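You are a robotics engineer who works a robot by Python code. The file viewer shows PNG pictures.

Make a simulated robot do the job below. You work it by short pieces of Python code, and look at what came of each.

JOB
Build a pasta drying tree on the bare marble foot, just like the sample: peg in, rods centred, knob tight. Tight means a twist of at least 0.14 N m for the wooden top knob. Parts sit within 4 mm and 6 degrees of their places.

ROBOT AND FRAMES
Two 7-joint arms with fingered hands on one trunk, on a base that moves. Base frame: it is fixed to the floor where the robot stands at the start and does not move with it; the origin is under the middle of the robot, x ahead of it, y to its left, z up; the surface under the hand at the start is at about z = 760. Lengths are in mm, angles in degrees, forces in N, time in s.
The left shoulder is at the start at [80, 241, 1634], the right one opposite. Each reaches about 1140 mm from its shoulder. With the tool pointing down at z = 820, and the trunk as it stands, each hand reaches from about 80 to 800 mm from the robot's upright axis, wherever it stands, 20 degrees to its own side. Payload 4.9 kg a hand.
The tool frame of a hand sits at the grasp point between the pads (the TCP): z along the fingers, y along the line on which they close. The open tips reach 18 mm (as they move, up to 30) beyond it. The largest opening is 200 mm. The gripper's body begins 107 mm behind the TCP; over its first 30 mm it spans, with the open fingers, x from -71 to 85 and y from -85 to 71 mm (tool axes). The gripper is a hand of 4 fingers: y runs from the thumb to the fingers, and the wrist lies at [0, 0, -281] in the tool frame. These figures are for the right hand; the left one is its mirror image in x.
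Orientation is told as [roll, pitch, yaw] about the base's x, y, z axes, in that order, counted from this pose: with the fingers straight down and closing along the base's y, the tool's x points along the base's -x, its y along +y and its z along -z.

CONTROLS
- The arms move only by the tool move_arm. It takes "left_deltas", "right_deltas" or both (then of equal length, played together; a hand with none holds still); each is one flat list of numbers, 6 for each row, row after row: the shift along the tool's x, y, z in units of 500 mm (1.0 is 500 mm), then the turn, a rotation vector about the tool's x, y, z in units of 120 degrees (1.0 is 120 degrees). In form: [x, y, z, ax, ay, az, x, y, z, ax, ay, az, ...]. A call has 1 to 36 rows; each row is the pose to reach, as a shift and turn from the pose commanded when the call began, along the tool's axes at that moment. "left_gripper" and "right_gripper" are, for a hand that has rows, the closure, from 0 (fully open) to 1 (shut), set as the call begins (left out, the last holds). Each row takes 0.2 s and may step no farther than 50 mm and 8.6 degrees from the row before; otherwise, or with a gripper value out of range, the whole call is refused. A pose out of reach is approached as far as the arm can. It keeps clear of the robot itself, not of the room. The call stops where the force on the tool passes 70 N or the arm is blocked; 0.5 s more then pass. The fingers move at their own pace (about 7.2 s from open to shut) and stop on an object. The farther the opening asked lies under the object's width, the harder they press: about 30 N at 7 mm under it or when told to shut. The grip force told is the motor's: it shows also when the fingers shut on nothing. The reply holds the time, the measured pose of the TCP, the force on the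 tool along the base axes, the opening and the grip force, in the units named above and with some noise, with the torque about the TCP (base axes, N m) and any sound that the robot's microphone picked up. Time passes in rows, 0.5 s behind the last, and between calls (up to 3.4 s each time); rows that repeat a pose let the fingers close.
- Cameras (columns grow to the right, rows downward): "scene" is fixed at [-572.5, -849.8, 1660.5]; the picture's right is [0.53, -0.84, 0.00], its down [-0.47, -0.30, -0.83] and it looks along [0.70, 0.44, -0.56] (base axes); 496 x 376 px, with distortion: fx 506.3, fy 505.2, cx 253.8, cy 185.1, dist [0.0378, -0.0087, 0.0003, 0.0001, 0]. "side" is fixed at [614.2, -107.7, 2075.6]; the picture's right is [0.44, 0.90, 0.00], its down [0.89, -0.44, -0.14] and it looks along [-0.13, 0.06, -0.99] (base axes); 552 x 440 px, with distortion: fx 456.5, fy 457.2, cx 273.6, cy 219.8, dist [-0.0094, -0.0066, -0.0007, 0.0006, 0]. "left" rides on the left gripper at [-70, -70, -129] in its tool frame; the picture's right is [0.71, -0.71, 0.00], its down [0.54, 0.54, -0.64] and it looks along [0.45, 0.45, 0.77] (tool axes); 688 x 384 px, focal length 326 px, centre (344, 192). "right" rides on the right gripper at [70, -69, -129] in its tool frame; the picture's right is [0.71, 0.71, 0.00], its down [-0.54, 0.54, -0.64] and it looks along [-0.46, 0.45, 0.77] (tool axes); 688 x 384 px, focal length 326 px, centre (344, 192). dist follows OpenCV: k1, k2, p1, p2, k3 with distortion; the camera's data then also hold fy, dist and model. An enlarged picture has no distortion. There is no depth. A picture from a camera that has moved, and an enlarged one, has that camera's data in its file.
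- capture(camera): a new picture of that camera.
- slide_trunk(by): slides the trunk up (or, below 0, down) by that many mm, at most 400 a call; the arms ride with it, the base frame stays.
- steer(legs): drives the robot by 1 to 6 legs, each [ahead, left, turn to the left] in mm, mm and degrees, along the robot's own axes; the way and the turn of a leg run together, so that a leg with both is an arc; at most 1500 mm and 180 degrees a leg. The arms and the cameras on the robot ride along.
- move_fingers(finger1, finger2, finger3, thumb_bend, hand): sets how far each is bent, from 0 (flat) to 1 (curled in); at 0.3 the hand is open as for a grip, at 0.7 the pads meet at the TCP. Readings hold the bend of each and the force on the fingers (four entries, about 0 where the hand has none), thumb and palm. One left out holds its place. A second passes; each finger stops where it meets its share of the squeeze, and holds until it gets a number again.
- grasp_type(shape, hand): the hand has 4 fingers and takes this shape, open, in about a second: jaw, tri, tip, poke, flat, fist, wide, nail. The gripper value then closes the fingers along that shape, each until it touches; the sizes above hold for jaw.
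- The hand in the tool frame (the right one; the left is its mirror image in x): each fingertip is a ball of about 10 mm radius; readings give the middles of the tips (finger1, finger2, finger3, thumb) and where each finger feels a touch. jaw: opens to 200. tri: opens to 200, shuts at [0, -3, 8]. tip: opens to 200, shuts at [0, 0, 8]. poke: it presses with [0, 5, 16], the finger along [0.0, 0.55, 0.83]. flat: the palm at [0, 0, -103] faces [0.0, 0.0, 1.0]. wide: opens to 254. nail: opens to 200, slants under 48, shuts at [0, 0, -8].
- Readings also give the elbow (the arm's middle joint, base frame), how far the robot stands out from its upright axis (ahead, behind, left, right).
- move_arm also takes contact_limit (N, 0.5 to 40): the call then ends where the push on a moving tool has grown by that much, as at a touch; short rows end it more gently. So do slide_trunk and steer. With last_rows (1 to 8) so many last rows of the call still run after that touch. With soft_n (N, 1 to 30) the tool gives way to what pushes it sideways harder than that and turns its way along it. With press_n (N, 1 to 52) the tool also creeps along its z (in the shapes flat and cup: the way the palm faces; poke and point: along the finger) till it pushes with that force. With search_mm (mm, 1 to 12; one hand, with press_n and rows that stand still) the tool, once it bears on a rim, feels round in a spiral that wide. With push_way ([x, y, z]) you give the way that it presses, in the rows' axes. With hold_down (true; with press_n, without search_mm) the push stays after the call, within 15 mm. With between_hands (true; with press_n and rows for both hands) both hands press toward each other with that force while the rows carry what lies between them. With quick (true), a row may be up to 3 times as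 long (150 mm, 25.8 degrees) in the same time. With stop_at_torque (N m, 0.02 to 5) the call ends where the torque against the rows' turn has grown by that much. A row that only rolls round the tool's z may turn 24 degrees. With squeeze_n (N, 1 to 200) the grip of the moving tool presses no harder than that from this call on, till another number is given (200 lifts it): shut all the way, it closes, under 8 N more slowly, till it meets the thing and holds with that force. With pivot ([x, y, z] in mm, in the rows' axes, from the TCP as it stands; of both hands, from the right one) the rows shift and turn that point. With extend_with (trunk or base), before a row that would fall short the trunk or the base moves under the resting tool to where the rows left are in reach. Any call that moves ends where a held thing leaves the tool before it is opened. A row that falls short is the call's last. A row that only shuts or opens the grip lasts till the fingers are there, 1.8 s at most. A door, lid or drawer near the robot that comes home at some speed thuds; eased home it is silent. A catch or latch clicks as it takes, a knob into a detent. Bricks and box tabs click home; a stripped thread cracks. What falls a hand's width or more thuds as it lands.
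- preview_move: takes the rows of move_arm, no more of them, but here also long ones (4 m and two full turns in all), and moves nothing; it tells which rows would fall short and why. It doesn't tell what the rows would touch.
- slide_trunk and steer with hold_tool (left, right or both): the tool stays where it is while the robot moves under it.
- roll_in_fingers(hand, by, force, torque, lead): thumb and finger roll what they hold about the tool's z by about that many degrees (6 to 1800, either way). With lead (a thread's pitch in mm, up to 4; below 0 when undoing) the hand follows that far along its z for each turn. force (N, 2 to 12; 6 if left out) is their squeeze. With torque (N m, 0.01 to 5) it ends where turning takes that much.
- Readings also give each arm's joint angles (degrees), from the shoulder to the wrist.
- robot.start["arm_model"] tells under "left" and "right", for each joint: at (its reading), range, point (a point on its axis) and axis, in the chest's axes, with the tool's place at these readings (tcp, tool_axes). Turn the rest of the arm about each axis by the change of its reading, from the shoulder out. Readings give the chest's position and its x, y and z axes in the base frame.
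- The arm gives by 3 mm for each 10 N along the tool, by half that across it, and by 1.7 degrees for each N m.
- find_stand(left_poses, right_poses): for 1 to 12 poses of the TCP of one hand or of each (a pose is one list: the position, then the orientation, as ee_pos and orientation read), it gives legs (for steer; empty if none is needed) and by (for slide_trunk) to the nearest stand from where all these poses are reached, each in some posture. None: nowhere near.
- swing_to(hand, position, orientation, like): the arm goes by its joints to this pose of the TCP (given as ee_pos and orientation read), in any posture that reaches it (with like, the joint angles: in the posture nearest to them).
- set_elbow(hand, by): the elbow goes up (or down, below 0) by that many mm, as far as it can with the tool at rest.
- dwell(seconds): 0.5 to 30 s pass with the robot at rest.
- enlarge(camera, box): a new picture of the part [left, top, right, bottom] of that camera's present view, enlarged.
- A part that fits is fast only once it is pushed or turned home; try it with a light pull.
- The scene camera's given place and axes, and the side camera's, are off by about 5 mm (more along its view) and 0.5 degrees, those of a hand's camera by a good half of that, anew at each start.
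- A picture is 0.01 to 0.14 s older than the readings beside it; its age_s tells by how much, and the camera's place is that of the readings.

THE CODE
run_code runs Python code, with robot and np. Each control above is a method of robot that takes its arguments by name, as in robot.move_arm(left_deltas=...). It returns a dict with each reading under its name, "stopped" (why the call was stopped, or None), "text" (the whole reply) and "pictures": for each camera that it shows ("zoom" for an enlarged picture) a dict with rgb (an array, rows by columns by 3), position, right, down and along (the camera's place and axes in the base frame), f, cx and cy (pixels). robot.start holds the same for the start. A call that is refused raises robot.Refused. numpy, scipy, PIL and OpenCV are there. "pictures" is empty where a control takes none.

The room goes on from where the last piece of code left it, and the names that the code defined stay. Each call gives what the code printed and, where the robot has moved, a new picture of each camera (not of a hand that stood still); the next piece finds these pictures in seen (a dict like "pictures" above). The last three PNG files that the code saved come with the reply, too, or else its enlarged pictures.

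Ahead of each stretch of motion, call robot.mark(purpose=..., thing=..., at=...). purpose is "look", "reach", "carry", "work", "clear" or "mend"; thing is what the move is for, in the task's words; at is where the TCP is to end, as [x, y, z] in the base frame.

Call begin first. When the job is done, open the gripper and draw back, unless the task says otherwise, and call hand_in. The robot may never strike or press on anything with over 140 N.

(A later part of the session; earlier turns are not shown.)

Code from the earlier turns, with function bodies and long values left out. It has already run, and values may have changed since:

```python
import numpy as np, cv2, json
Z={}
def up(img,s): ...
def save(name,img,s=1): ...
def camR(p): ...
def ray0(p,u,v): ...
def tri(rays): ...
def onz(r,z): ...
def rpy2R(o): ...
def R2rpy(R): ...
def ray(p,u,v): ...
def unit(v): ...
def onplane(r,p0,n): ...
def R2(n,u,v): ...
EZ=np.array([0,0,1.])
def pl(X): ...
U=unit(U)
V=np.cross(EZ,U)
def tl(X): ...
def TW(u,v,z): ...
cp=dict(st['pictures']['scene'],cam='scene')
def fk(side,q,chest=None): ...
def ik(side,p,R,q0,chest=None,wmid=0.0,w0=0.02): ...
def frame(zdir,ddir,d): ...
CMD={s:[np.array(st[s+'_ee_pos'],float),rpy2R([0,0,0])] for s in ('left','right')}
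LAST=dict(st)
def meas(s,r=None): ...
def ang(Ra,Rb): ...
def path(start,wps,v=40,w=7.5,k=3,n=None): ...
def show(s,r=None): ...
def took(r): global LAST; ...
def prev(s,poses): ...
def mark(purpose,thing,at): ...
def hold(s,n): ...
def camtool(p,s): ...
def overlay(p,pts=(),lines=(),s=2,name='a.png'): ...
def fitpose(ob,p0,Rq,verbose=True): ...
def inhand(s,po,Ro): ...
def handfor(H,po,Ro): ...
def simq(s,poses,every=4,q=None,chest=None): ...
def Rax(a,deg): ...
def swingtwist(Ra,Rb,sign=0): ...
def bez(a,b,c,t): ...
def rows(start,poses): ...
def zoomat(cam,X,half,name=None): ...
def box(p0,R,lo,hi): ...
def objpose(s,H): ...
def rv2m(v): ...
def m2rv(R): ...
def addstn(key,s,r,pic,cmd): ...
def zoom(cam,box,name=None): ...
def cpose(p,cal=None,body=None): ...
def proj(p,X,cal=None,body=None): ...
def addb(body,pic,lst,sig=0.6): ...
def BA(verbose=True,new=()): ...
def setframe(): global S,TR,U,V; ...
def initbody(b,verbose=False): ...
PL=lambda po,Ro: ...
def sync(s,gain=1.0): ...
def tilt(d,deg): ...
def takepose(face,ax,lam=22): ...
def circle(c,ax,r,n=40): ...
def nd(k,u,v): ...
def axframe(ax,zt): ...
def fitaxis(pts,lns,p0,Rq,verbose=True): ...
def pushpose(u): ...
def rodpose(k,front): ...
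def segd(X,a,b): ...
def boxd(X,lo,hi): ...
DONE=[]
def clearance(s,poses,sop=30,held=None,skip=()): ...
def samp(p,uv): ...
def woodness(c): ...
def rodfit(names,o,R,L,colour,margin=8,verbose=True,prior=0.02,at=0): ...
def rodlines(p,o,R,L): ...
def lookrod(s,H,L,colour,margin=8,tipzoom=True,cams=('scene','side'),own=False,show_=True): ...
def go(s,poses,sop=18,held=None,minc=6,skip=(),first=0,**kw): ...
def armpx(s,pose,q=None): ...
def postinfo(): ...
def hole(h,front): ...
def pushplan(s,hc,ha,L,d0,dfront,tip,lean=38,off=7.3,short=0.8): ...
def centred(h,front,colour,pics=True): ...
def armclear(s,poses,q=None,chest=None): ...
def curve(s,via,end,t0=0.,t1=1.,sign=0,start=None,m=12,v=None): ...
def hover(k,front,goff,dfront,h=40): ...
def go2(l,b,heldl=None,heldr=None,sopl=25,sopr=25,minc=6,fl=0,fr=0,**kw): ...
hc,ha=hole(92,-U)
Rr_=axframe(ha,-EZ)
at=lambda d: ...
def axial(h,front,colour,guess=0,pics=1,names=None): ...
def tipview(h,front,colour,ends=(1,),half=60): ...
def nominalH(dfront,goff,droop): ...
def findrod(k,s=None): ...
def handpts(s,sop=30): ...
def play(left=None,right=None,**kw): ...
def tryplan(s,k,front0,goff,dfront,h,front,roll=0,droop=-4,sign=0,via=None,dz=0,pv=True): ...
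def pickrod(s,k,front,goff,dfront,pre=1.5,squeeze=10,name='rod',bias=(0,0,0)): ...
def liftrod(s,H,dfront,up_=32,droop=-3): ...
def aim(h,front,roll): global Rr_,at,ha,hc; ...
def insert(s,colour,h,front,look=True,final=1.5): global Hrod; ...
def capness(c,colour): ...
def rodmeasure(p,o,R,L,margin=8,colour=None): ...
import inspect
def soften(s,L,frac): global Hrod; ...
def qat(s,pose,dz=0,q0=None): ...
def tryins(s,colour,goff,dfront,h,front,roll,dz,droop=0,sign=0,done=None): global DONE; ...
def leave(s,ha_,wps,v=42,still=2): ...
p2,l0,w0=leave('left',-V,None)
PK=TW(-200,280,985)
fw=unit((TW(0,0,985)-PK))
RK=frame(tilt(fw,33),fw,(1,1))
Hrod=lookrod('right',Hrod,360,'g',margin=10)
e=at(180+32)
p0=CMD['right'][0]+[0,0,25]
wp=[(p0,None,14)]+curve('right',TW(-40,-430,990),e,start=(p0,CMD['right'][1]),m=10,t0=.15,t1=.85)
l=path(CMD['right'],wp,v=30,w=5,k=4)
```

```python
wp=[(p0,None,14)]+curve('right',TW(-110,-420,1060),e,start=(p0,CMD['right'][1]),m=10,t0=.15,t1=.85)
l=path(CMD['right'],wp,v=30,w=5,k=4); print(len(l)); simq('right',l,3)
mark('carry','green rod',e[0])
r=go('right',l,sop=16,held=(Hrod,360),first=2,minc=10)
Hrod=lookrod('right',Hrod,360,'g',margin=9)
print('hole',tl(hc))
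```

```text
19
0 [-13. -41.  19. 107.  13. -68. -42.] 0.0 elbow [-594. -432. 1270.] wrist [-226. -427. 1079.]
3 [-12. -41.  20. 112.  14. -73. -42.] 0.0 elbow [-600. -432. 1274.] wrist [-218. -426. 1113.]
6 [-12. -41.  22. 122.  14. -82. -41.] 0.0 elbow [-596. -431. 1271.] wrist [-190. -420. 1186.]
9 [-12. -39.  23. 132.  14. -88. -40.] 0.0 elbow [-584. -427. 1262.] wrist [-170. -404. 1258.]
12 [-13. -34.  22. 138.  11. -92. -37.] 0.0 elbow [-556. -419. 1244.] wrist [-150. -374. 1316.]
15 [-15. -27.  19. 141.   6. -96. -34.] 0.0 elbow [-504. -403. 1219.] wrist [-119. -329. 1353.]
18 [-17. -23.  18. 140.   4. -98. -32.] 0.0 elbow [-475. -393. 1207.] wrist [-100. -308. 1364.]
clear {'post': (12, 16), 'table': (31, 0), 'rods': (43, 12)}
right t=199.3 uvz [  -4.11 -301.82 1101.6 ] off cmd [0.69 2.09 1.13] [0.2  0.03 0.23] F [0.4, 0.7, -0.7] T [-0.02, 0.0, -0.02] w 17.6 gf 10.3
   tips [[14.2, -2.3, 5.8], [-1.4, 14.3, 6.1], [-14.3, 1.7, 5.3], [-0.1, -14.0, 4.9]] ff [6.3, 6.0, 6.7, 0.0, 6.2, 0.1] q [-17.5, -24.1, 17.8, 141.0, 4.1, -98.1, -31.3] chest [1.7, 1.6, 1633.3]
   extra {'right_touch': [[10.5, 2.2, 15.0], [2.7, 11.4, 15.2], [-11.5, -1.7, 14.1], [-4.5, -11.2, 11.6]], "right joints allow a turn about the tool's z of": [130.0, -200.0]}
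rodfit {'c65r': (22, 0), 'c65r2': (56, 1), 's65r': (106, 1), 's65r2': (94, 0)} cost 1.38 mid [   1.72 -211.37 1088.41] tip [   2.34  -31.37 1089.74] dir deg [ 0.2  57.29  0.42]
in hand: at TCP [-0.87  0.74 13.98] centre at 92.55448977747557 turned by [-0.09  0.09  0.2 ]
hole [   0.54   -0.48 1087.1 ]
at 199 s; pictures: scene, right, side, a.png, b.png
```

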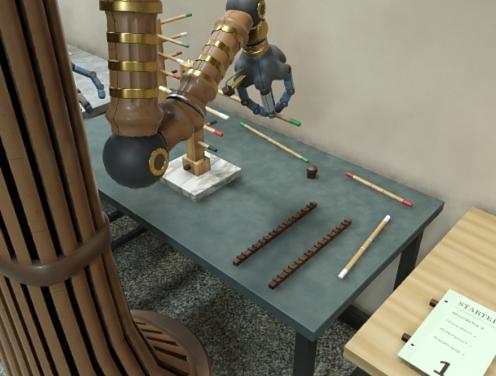

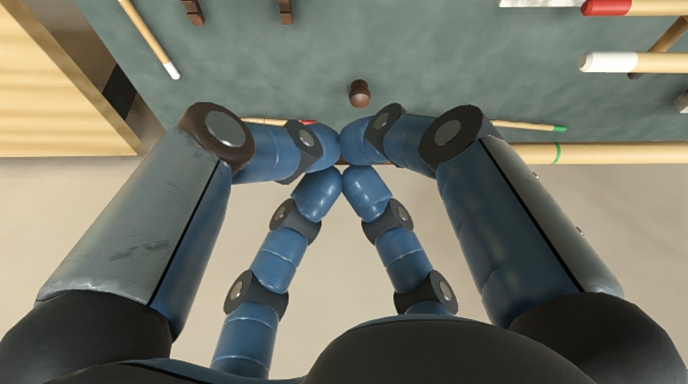

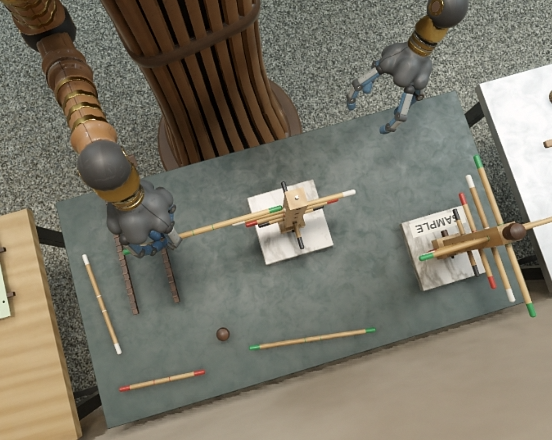

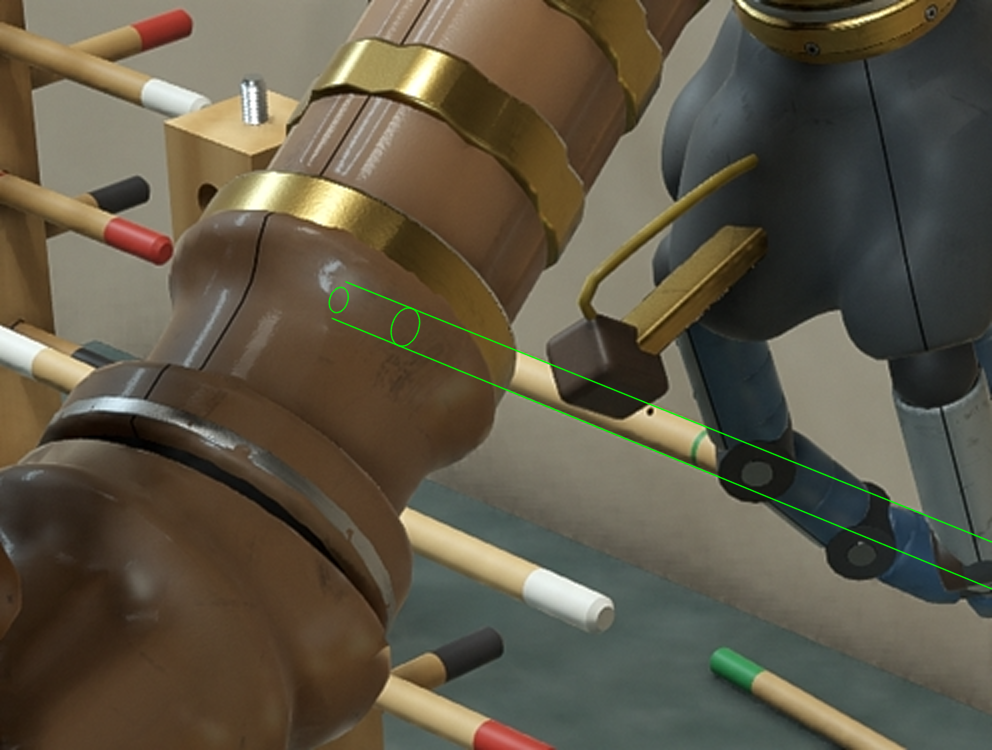

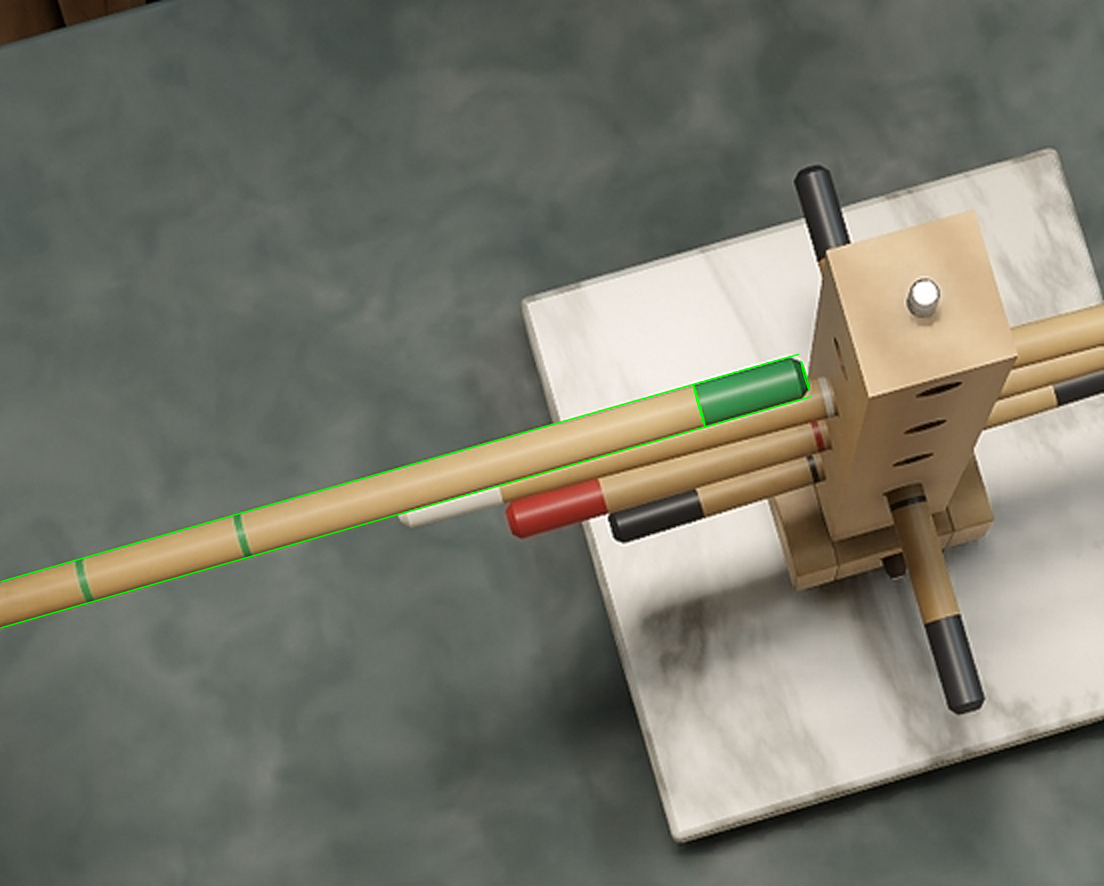

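```python
p=zoomat('left',TW(0,-40,1075),110); o,R=objpose('right',Hrod)
overlay(p,[],rodlines(p,o,R,360)+[circle(hc+20*ha,ha,6.35),circle(hole(220,-U)[0]+20*hole(220,-U)[1],U,6.35),circle(hole(284,-U)[0]+20*hole(284,-U)[1],U,6.35)],name='a.png')
p=Z['c65r2']; overlay(p,[],rodlines(p,o,R,360),name='b.png')
```

```text
at 199 s; pictures: a.png, b.png
```

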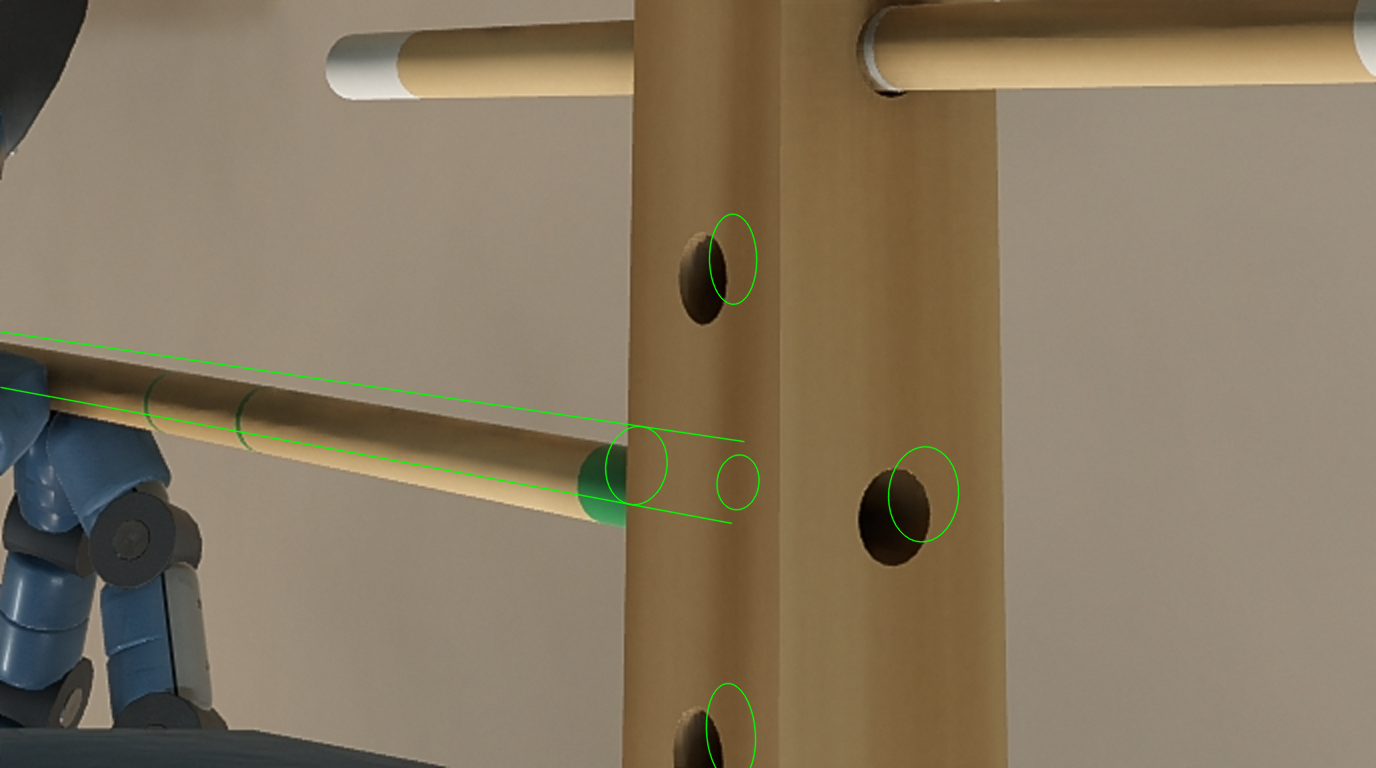

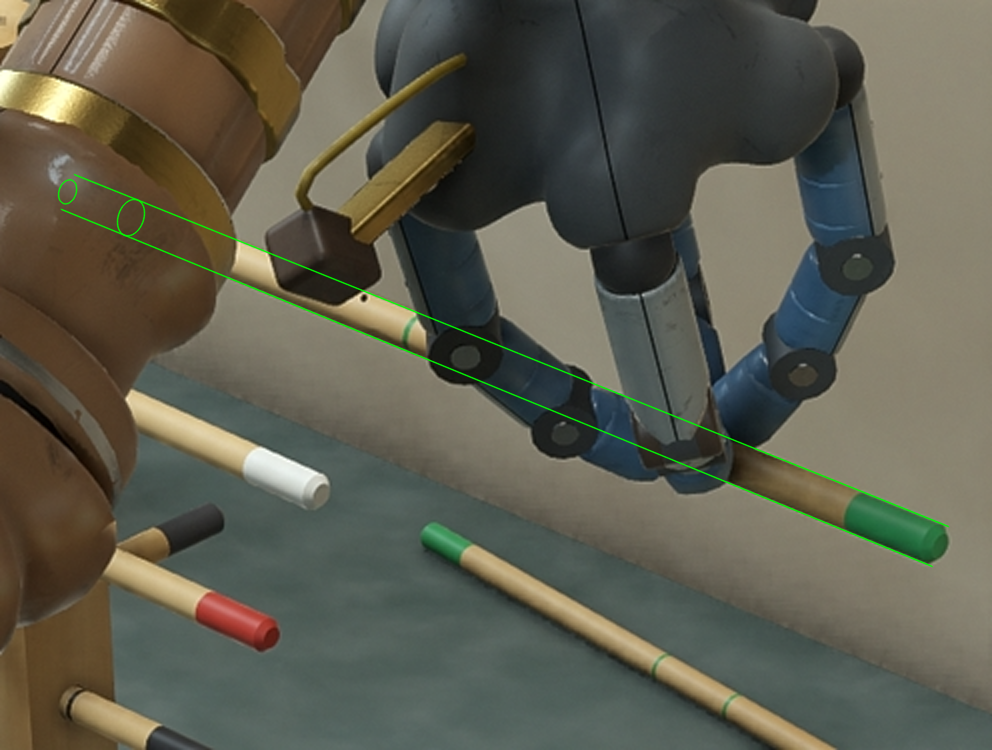

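```python
soften('right',360,0.25)
r=insert('right','g',252,V,final=0.4)
x=axial(252,V,'g',0,pics=0)
```

```text
tip error uvz [ 1.82 -0.01  2.76]
clear {'post': (14, 32), 'rods': (50, 32)}
right t=208.8 uvz [  -6.41  -93.33 1100.6 ] off cmd [-1.43  0.39  0.44] [0.02 0.   0.14] F [0.6, -0.4, -0.7] T [0.0, 0.03, -0.02] w 17.5 gf 9.7
   tips [[14.2, -2.3, 5.8], [-1.4, 14.3, 6.1], [-14.3, 1.7, 5.3], [-0.1, -14.0, 4.9]] ff [6.8, 6.5, 7.0, 0.0, 6.7, 0.0] q [-28.2, -10.8, -3.8, 131.7, -13.8, -104.8, -9.0] chest [1.4, 3.1, 1634.2]
   extra {'right_touch': [[10.2, 1.2, 13.9], [1.7, 10.9, 14.3], [-10.3, -1.6, 14.0], [-2.4, -10.5, 11.9]], "right joints allow a turn about the tool's z of": [190.0, -170.0]}
g 252 past the middle by -1.95 tilt [ 0.3  -0.11] {'c66m': (33, 1), 's66m': (80, 2)} cost 5.4
at 209 s; pictures: scene, right, side, a.png
```

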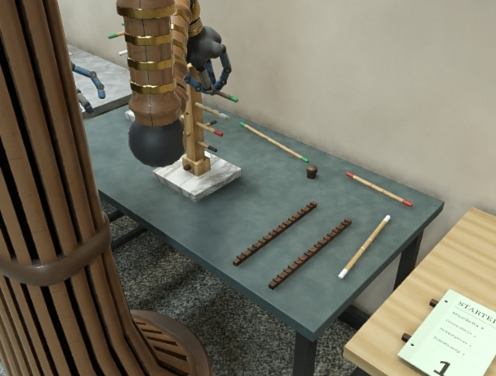

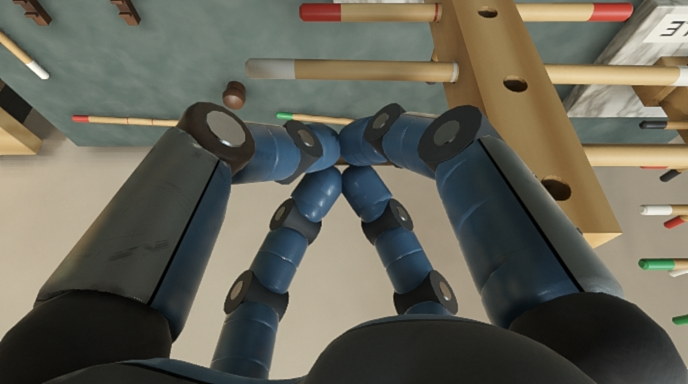

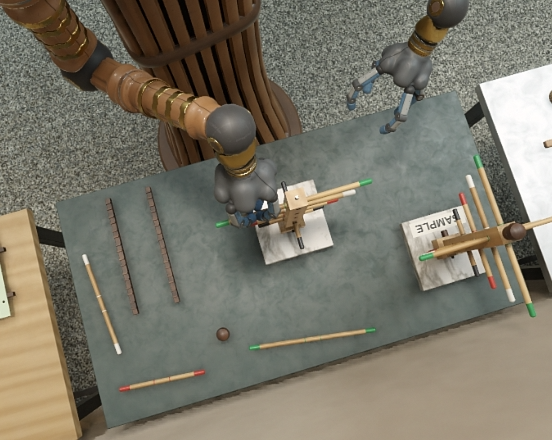

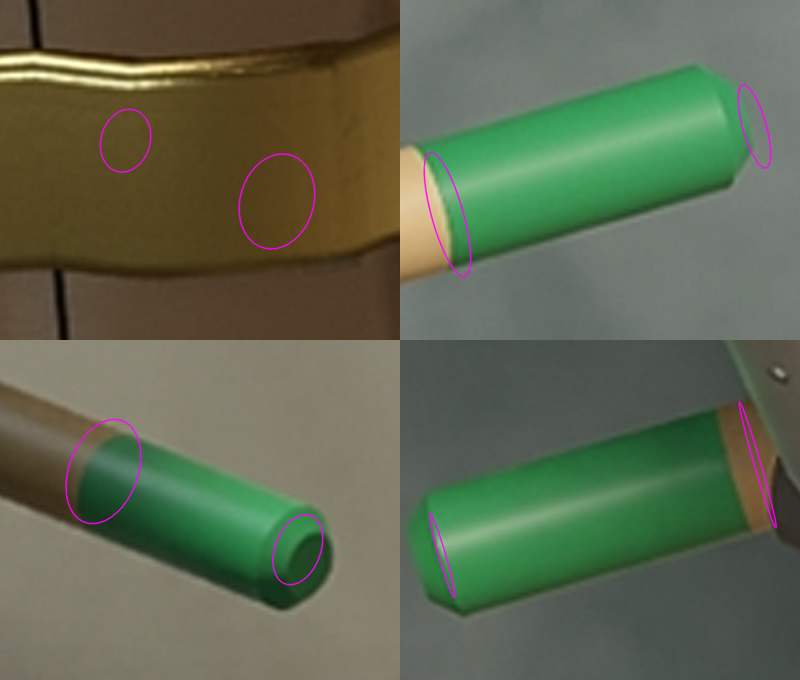

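```python
DONE.append(('g','V',252))
for dz in (-100,-120,-140): print(dz,'r2',qat('right',hover('r2',V,99,(1,1),0),dz))
E1=DONE+[('r','U',156)]; E2=E1+[('w','U',220)]
for ro in (-20,-30): tryins('right','r',99,(1,1),156,-U,ro,-130,sign=-1)
for ro in (-25,-35): tryins('right','w',99,(1,1),220,-U,ro,-130,sign=-1,done=E1)
for ro in (-35,-45,-55): tryins('right','g',93,(1,1),284,-U,ro,-130,sign=-1,done=E2)
Rk=frame(-EZ,V,(1,1))
for dz in (0,60,120,180): print(dz,'knob pick',qat('right',(np.array([679,-288,790.]),Rk),dz),'top',qat('right',(TW(0,0,1185),Rk),dz))
```

```text
-100 r2 (array([ 31.,  46.,  -4.,  23.,   3., -68., -60.]), np.float64(0.0))
-120 r2 (array([ 44.,  46., -49.,  33.,  35., -71., -49.]), np.float64(0.0))
-140 r2 (array([ 48.,  46., -54.,  39.,  37., -74., -46.]), np.float64(0.0))
-- right r 156 front [-1.  0.  0.] dfront (1, 1) roll -20 dz -130 err [np.float64(88.3), np.float64(53.1), np.float64(18.0), np.float64(0.0)] q0 [ 107.  -51.  -90.  104.  -32.  -93. -149.]
right arm {'post': (46, 0)} q end [ 103.  -49.  -88.  111.  -31. -109. -151.] min j6 -109.0 j7 -151.0 -149.0 min j4 104.0
clear {'post': (15, 3), 'rods': (33, 3)}
-- right r 156 front [-1.  0.  0.] dfront (1, 1) roll -30 dz -130 err [np.float64(95.0), np.float64(60.1), np.float64(25.2), np.float64(0.0)] q0 [ 107.  -44.  -90.  106.  -15.  -97. -145.]
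right arm {'post': (37, 0), 'rods': (78, 0)} q end [ 104.  -41.  -88.  112.  -12. -114. -145.] min j6 -114.0 j7 -146.0 -145.0 min j4 106.0
clear {'post': (17, 3), 'rods': (30, 3)}
-- right w 220 front [-1.  0.  0.] dfront (1, 1) roll -25 dz -130 err [np.float64(118.5), np.float64(77.5), np.float64(36.8), np.float64(0.0)] q0 [ 107.  -57.  -90.  109.  -33.  -93. -152.]
right arm {'post': (88, 0)} q end [ 106.  -54.  -89.  116.  -33. -115. -156.] min j6 -115.0 j7 -156.0 -152.0 min j4 109.0
clear {'post': (17, 3), 'rods': (32, 3)}
-- right w 220 front [-1.  0.  0.] dfront (1, 1) roll -35 dz -130 err [np.float64(126.3), np.float64(85.6), np.float64(45.2), np.float64(11.1)] q0 [ 107.  -48.  -90.  111.  -14.  -98. -146.]
right arm {'post': (60, 0)} q end [ 107.  -58.  -81.  118.  -27. -115. -161.] min j6 -115.0 j7 -161.0 -146.0 min j4 111.0
clear {'post': (17, 3), 'rods': (31, 3)}
-- right g 284 front [-1.  0.  0.] dfront (1, 1) roll -35 dz -130 err [np.float64(150.6), np.float64(104.6), np.float64(59.3), np.float64(22.4)] q0 [ 107.  -60.  -90.  114.  -27.  -96. -151.]
right arm {} q end [ 107.  -66.  -83.  123.  -37. -115. -165.] min j6 -115.0 j7 -165.0 -151.0 min j4 114.0
clear {'post': (30, 3), 'rods': (47, 2)}
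-- right g 284 front [-1.  0.  0.] dfront (1, 1) roll -45 dz -130 err [np.float64(157.3), np.float64(111.5), np.float64(68.9), np.float64(37.8)] q0 [ 107.  -47.  -90.  115.   -3. -100. -141.]
right arm {'post': (75, 0), 'rods': (89, 2)} q end [ 107.  -18. -103.  126.   32. -115. -110.] min j6 -115.0 j7 -141.0 -110.0 min j4 115.0
clear {'post': (30, 3), 'rods': (45, 3)}
-- right g 284 front [-1.  0.  0.] dfront (1, 1) roll -55 dz -130 err [np.float64(158.1), np.float64(111.5), np.float64(65.3), np.float64(22.9)] q0 [ 107.  -34.  -90.  114.   23.  -98. -130.]
right arm {'post': (89, 0), 'rods': (69, 0)} q end [ 107.  -19.  -97.  123.   42. -115. -113.] min j6 -115.0 j7 -130.0 -113.0 min j4 114.0
clear {'post': (30, 3), 'rods': (36, 3)}
0 knob pick (array([ -2.,  26.,  14.,  44.,  -7., -70., -44.]), np.float64(0.0)) top (array([  86.,  -44.,  -96.,  120.,  -50., -115.,  -49.]), np.float64(0.0))
60 knob pick (array([  3.,  39.,  14.,  11., -12., -49., -42.]), np.float64(4.6)) top (array([ -96.,   33.,   83.,  116.,  -37., -115.,  -39.]), np.float64(0.0))
120 knob pick (array([  3.,  35.,  16.,  11., -13., -42., -42.]), np.float64(42.6)) top (array([  30.,   16.,  -72.,  111.,   16., -115.,   13.]), np.float64(0.1))
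180 knob pick (array([  3.,  32.,  15.,  11., -12., -36., -43.]), np.float64(84.0)) top (array([ -28.,    4.,   -5.,  105.,    0., -109.,   -3.]), np.float64(0.0))
at 209 s; pictures: none, as the robot has not moved
```

```python
src=inspect.getsource(tryins).replace("done=None)","done=None,q0=None)").replace("    C=[at(d)","    if q0 is not None: q,_=ik(s,*e,q0,ch,wmid=0.3,w0=0.02)\n    C=[at(d)").replace("es.append(round(e_,1))","es.append(round(float(e_),1))")
exec(src)
q0=[-3,30,-3,83,31,-102,-110]
for dz in (-115,):
  for ro in (-20,-30): tryins('right','r',99,(1,1),156,-U,ro,dz,sign=-1,q0=q0)
  for ro in (-25,-35,-45): tryins('right','w',99,(1,1),220,-U,ro,dz,sign=-1,done=E1,q0=q0)
  for ro in (-35,-45,-55): tryins('right','g',100,(1,1),284,-U,ro,dz,sign=-1,done=E2,q0=q0)
tryins('right','g',100,(1,1),284,-U,-25,30,sign=-1,done=E2,q0=q0)
print(qat('right',hover('r2',V,99,(1,1),145),0))
x=axial(92,-U,'b',-3,pics=0); save('a.png',tipview(92,-U,'b',(1,-1)))
```

```text
-- right r 156 front [-1.  0.  0.] dfront (1, 1) roll -20 dz -115 err [0.0, 0.0, 0.0, 0.0] q0 [  -5.   28.   -8.   85.   23. -105. -106.]
right arm {'post': (96, 3), 'rods': (36, 0)} q end [  -6.   12.  -11.  110.   22. -111.  -99.] min j6 -111.0 j7 -106.0 -99.0 min j4 85.0
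clear {'post': (15, 3), 'rods': (33, 3)}
-- right r 156 front [-1.  0.  0.] dfront (1, 1) roll -30 dz -115 err [0.0, 0.0, 0.0, 0.0] q0 [  -3.   25.   -4.   86.   31. -101. -110.]
right arm {'rods': (36, 0)} q end [  -5.    8.   -6.  111.   30. -105. -102.] min j6 -105.0 j7 -110.0 -102.0 min j4 86.0
clear {'post': (17, 3), 'rods': (30, 3)}
-- right w 220 front [-1.  0.  0.] dfront (1, 1) roll -25 dz -115 err [0.0, 0.0, 0.0, 0.0] q0 [  -4.   33.   -5.   85.   28. -108. -106.]
right arm {'rods': (52, 1)} q end [  -0.   14.  -15.  115.   29. -115.  -95.] min j6 -115.0 j7 -106.0 -95.0 min j4 85.0
clear {'post': (17, 3), 'rods': (32, 3)}
-- right w 220 front [-1.  0.  0.] dfront (1, 1) roll -35 dz -115 err [0.0, 0.0, 0.0, 0.0] q0 [  -2.   30.   -1.   86.   36. -104. -109.]
right arm {'rods': (52, 0)} q end [  -4.   10.   -5.  116.   36. -110.  -99.] min j6 -110.0 j7 -109.0 -99.0 min j4 86.0
clear {'post': (17, 3), 'rods': (31, 3)}
-- right w 220 front [-1.  0.  0.] dfront (1, 1) roll -45 dz -115 err [0.0, 0.0, 0.0, 0.0] q0 [  -1.   28.    2.   85.   44. -100. -113.]
right arm {'rods': (54, 0)} q end [  -3.    7.   -0.  115.   45. -104. -103.] min j6 -104.0 j7 -113.0 -103.0 min j4 85.0
clear {'post': (17, 3), 'rods': (33, 3)}
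-- right g 284 front [-1.  0.  0.] dfront (1, 1) roll -35 dz -115 err [0.0, 0.0, 0.0, 0.0] q0 [  -2.   37.   -1.   83.   37. -108. -107.]
right arm {'rods': (62, 1)} q end [   4.   16.  -14.  120.   41. -115.  -91.] min j6 -115.0 j7 -107.0 -91.0 min j4 83.0
clear {'post': (37, 3), 'rods': (47, 3)}
-- right g 284 front [-1.  0.  0.] dfront (1, 1) roll -45 dz -115 err [0.0, 0.0, 0.0, 0.0] q0 [  -1.   35.    3.   83.   44. -104. -110.]
right arm {'rods': (64, 1)} q end [  -3.   11.   -0.  120.   47. -110.  -96.] min j6 -110.0 j7 -110.0 -96.0 min j4 83.0
clear {'post': (37, 3), 'rods': (45, 3)}
-- right g 284 front [-1.  0.  0.] dfront (1, 1) roll -55 dz -115 err [0.0, 0.0, 0.0, 0.0] q0 [  -1.   32.    7.   81.   52. -100. -114.]
right arm {'rods': (65, 0)} q end [  -3.    8.    4.  118.   56. -104. -101.] min j6 -104.0 j7 -114.0 -101.0 min j4 81.0
clear {'post': (36, 3), 'rods': (41, 3)}
-- right g 284 front [-1.  0.  0.] dfront (1, 1) roll -25 dz 30 err [0.0, 0.0, 0.0, 0.0] q0 [  -3.   34.   -5.   72.   27.  -97. -112.]
right arm {} q end [  -5.    9.   -9.  109.   25. -106. -102.] min j6 -106.0 j7 -112.0 -102.0 min j4 72.0
clear {'post': (37, 3), 'rods': (50, 3)}
(array([ 22.,  41.,  22.,  41., -14., -79., -66.]), np.float64(0.0))
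b 92 past the middle by -3.19 tilt [-0.03 -0.04] {'c66m': (10, 1), 's66m': (19, 1)} cost 3.0
at 209 s; pictures: a.png
```

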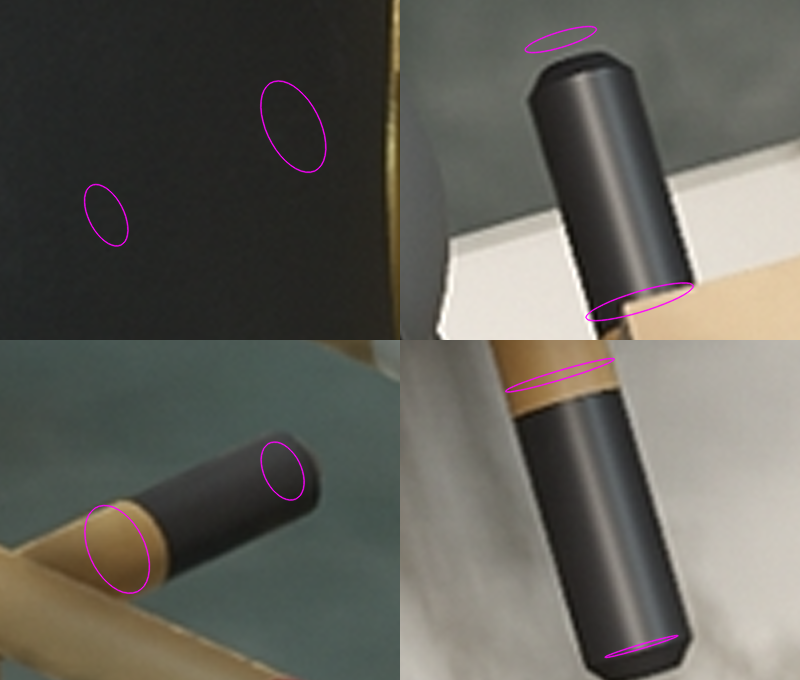

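```python
sync('right',0.8)
p2,l0,w0=leave('right',V,None)
hb,ab=hole(92,-U); Rp=Rax(ab,-12)@frame(tilt(ab,22),ab,(1,-1)); tipf=np.array([28,0,8.2])
ppose=lambda d:(hb-(d+90+10)*ab+[0,0,1.0]-Rp@tipf,Rp)
ea=ppose(3+22); eb=ppose(3+8); print(tl(eb[0]),Rp[:,2]@TR)
wp=w0+curve('right',TW(260,-120,1160),(ea[0]+25*U+[0,0,12],Rp),start=(p2,CMD['right'][1]),m=12,t0=.3,t1=1)+[(*ea,14),(*eb,7)]
l=l0+path(CMD['right'],wp,v=40,k=2.5); print(len(l))
clearance('right',l[4:-4],26); clearance('right',l[-4:]+[ppose(0)],26); armclear('right',l); simq('right',l,2); prev('right',l)
```

```text
[132.35 -19.36 923.75] [-0.37  0.19 -0.91]
22
clear {'post': (26, 0), 'rods': (7, 2)}
clear {'post': (51, 4), 'rods': (-7, 4)}
right arm {'post': (88, 21), 'rods': (77, 21)} q end [ -19.   26.   10.   60.   14. -103.  -26.] min j6 -110.0 j7 -28.0 -10.0 min j4 55.0
0 [ -28.  -10.   -3.  131.  -13. -105.  -10.] 0.0 elbow [-388. -339. 1187.] wrist [-102.  -96. 1364.]
2 [ -27.  -10.   -3.  132.  -13. -105.  -10.] 0.0 elbow [-388. -339. 1187.] wrist [-102.  -97. 1365.]
4 [ -27.  -11.   -3.  134.  -13. -106.  -11.] 0.0 elbow [-392. -342. 1187.] wrist [-106. -107. 1375.]
6 [ -25.  -10.   -1.  134.  -12. -108.  -15.] 0.0 elbow [-384. -336. 1187.] wrist [ -88. -126. 1388.]
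8 [ -22.   -1.    2.  127.   -9. -107.  -19.] 0.0 elbow [-329. -302. 1186.] wrist [ -15. -123. 1390.]
10 [ -19.    9.    5.  112.   -4. -109.  -23.] 0.0 elbow [-256. -266. 1199.] wrist [  86. -117. 1380.]
12 [ -17.   19.    8.   92.    4. -110.  -25.] 0.0 elbow [-187. -237. 1226.] wrist [ 191. -108. 1337.]
14 [ -17.   26.   10.   71.    9. -107.  -27.] 0.0 elbow [-141. -217. 1252.] wrist [ 253.  -91. 1260.]
16 [ -17.   30.   11.   55.   12. -102.  -28.] 0.0 elbow [-118. -206. 1270.] wrist [ 268.  -75. 1194.]
18 [ -18.   28.   11.   57.   13. -102.  -27.] 0.0 elbow [-134. -209. 1259.] wrist [ 250.  -74. 1179.]
20 [ -19.   26.   10.   60.   14. -103.  -27.] 0.0 elbow [-145. -212. 1251.] wrist [ 239.  -74. 1178.]
21 [ -19.   26.   10.   60.   14. -103.  -26.] 0.0 elbow [-147. -213. 1251.] wrist [ 238.  -74. 1178.]
every row is in reach
right fingertips at the last pose, as now bent (base frame): [[595.0, -12.0, 924.0], [616.0, -13.0, 916.0], [613.0, -30.0, 913.0], [593.0, -30.0, 921.0]]
at 209 s; pictures: scene, side
```

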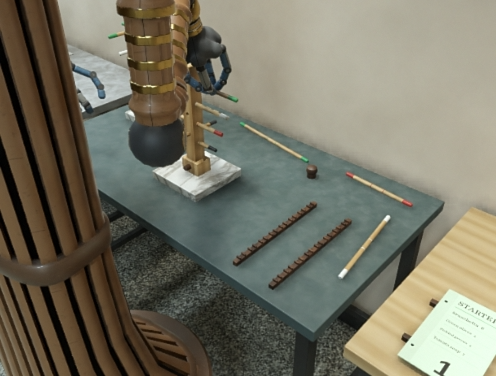

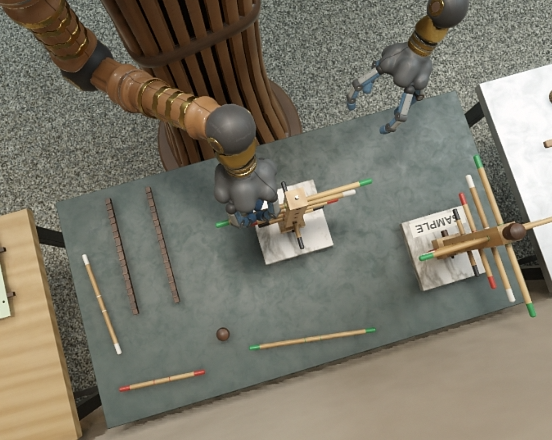

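```python
p0,R0=CMD['right']; p1=p0-R0[:,2]*12-V*3; p2=p1+[0,0,26]-V*6+U*6
wp=[(p1,R0,8),(p2,R0,18)]+curve('right',TW(260,-110,1170),(ea[0]+25*U+[0,0,12],Rp),start=(p2,R0),m=12,t0=.3,t1=1)+[(*ea,14),(*eb,7)]
l=l0+path(CMD['right'],wp,v=40,k=2.5); print(len(l))
c=clearance('right',l[5:-4],26); assert c['rods'][0]>=12
mark('mend','black rod',eb[0])
r=go('right',l,sop=26,first=4,minc=4,skip=('rods',),right_gripper=0.82)
x=axial(252,V,'g',-1.5,pics=0)
p=zoomat('right',TW(95,0,927),60,'rn1'); overlay(p,[],[circle(hb-93*ab,ab,4)],name='a.png')
p=zoomat('side',TW(105,0,927),60,'sn1'); tp=CMD['right'][0]+CMD['right'][1]@LAST['right_fingertips'][0]; overlay(p,[tp],[circle(hb-93*ab,ab,4),circle(tp,p['along'],10)],name='b.png')
p=zoomat('scene',TW(105,0,927),60,'cn1'); overlay(p,[tp],[circle(hb-93*ab,ab,4),circle(tp,p['along'],10)],name='c.png')
```

```text
22
clear {'post': (20, 3), 'rods': (15, 0)}
clear {'post': (20, 4)}
right t=214.1 uvz [132.41 -16.29 923.4 ] off cmd [ 0.58  3.01 -0.35] [-29.64  -3.64 -49.74] F [0.5, -0.6, 0.8] T [-0.01, 0.01, -0.02] w 36.9 gf 0.1
   tips [[27.1, -0.6, 7.9], [-0.1, 27.4, 7.3], [-27.8, 0.7, 8.2], [-1.2, -28.0, 7.4]] ff [0.0, 0.0, 0.0, 0.0, 0.1, 0.1] q [-20.0, 25.3, 11.1, 61.4, 13.8, -103.1, -26.0] chest [3.0, 2.8, 1634.3]
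   extra {"right joints allow a turn about the tool's z of": [230.0, -150.0]}
g 252 past the middle by -2.07 tilt [-0.11  0.65] {'c67m': (70, 1), 's67m': (114, 1)} cost 1.2
at 214 s; pictures: scene, right, side, a.png, b.png, c.png
```

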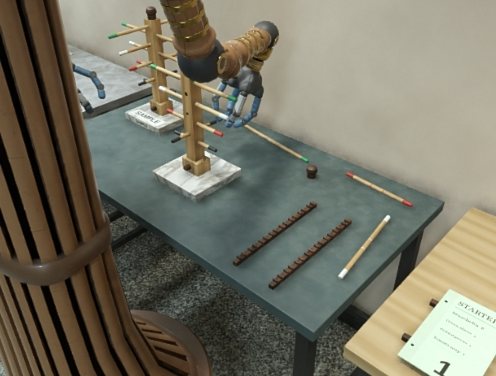

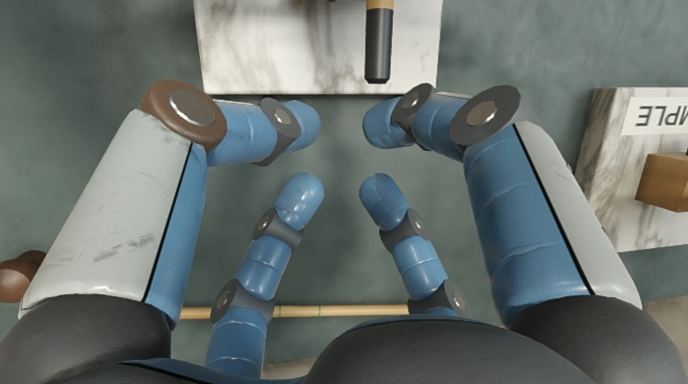

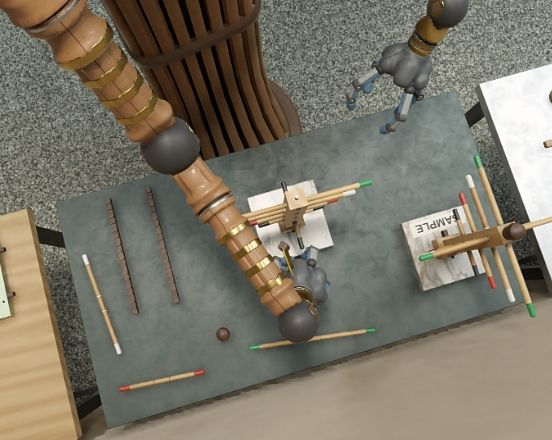

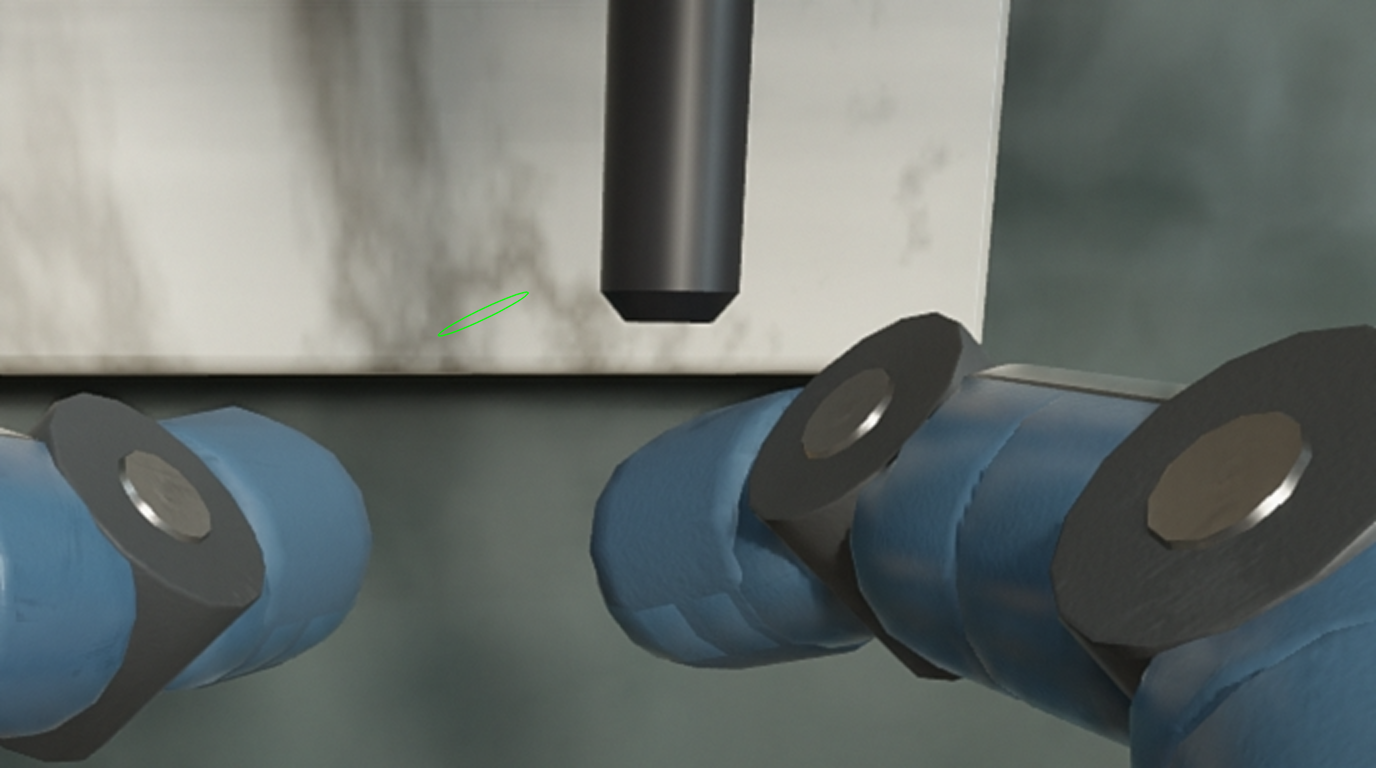

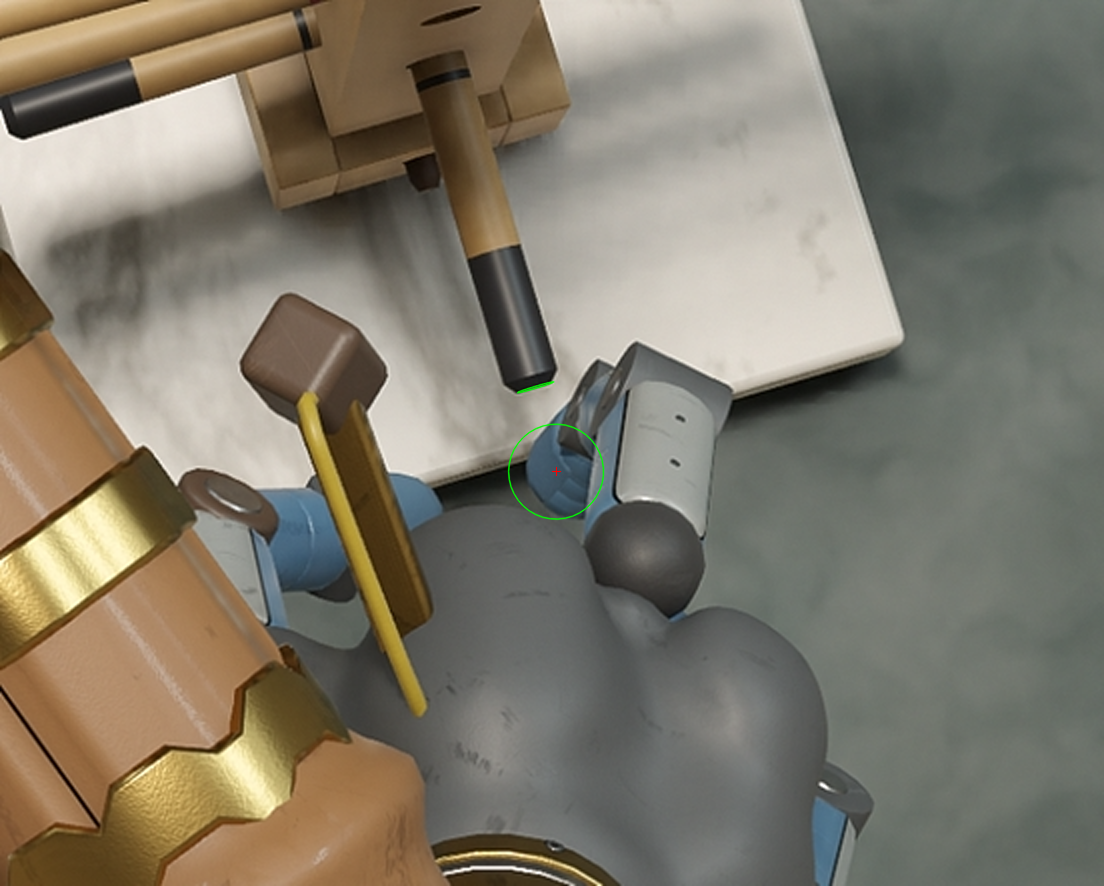

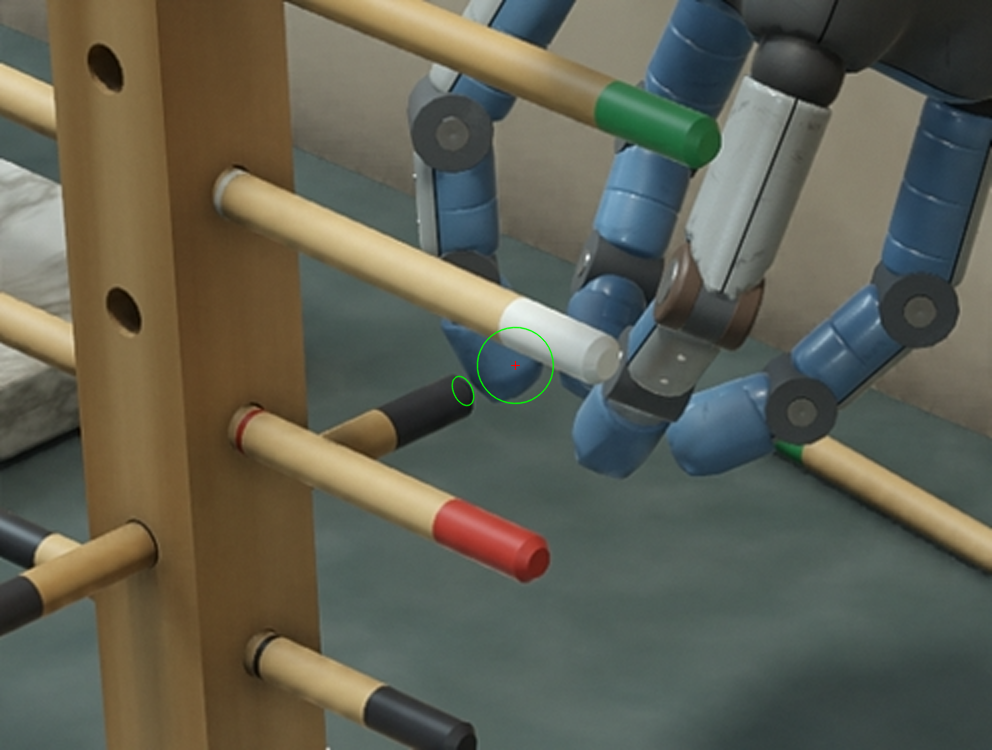

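```python
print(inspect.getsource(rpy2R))
R0=np.diag([-1.,1,-1]); show('right')
import types,builtins
def gl(code): return set(code.co_names)|set().union(*[gl(c) for c in code.co_consts if isinstance(c,types.CodeType)])
used=set().union(*[gl(f.__code__) for f in list(globals().values()) if isinstance(f,types.FunctionType) and f.__globals__ is globals()])
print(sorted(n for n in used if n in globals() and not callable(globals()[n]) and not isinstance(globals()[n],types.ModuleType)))
assert ang(meas('right')[1],CMD['right'][1])<1
tg=CMD['right'][0]+11.2*ab
mark('mend','black rod',tg)
r=play(right=path(CMD['right'],[(tg,None,3.5)],k=1.5),contact_limit=4)
x=axial(92,-U,'b',0,pics=0); save('a.png',tipview(92,-U,'b',(1,-1)))
```

```text
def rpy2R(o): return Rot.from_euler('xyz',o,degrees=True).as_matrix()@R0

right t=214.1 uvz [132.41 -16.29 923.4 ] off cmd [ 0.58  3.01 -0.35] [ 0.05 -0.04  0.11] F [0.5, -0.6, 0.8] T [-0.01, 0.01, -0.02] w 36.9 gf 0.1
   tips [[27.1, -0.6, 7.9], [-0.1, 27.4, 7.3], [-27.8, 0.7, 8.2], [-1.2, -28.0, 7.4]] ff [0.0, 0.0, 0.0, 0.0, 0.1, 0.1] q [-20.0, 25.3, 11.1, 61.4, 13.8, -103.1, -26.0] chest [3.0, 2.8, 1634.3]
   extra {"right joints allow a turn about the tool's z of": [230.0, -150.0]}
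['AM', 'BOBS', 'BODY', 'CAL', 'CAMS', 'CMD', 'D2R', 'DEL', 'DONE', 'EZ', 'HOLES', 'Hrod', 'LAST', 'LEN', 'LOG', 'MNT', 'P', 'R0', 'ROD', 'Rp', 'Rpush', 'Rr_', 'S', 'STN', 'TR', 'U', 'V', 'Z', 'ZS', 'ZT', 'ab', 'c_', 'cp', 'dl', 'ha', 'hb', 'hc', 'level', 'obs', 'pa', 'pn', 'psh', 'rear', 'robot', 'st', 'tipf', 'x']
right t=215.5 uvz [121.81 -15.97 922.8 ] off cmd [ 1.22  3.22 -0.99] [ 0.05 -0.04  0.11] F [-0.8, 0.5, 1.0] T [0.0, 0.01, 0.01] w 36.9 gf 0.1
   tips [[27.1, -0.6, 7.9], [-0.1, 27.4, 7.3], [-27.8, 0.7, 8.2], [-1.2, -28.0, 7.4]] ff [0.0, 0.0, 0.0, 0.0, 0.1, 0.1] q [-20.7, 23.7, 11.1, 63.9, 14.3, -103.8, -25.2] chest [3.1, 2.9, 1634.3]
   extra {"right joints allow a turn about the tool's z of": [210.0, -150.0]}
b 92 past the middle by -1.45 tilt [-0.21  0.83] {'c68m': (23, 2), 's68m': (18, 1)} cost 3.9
at 215 s; pictures: scene, right, side, a.png
```

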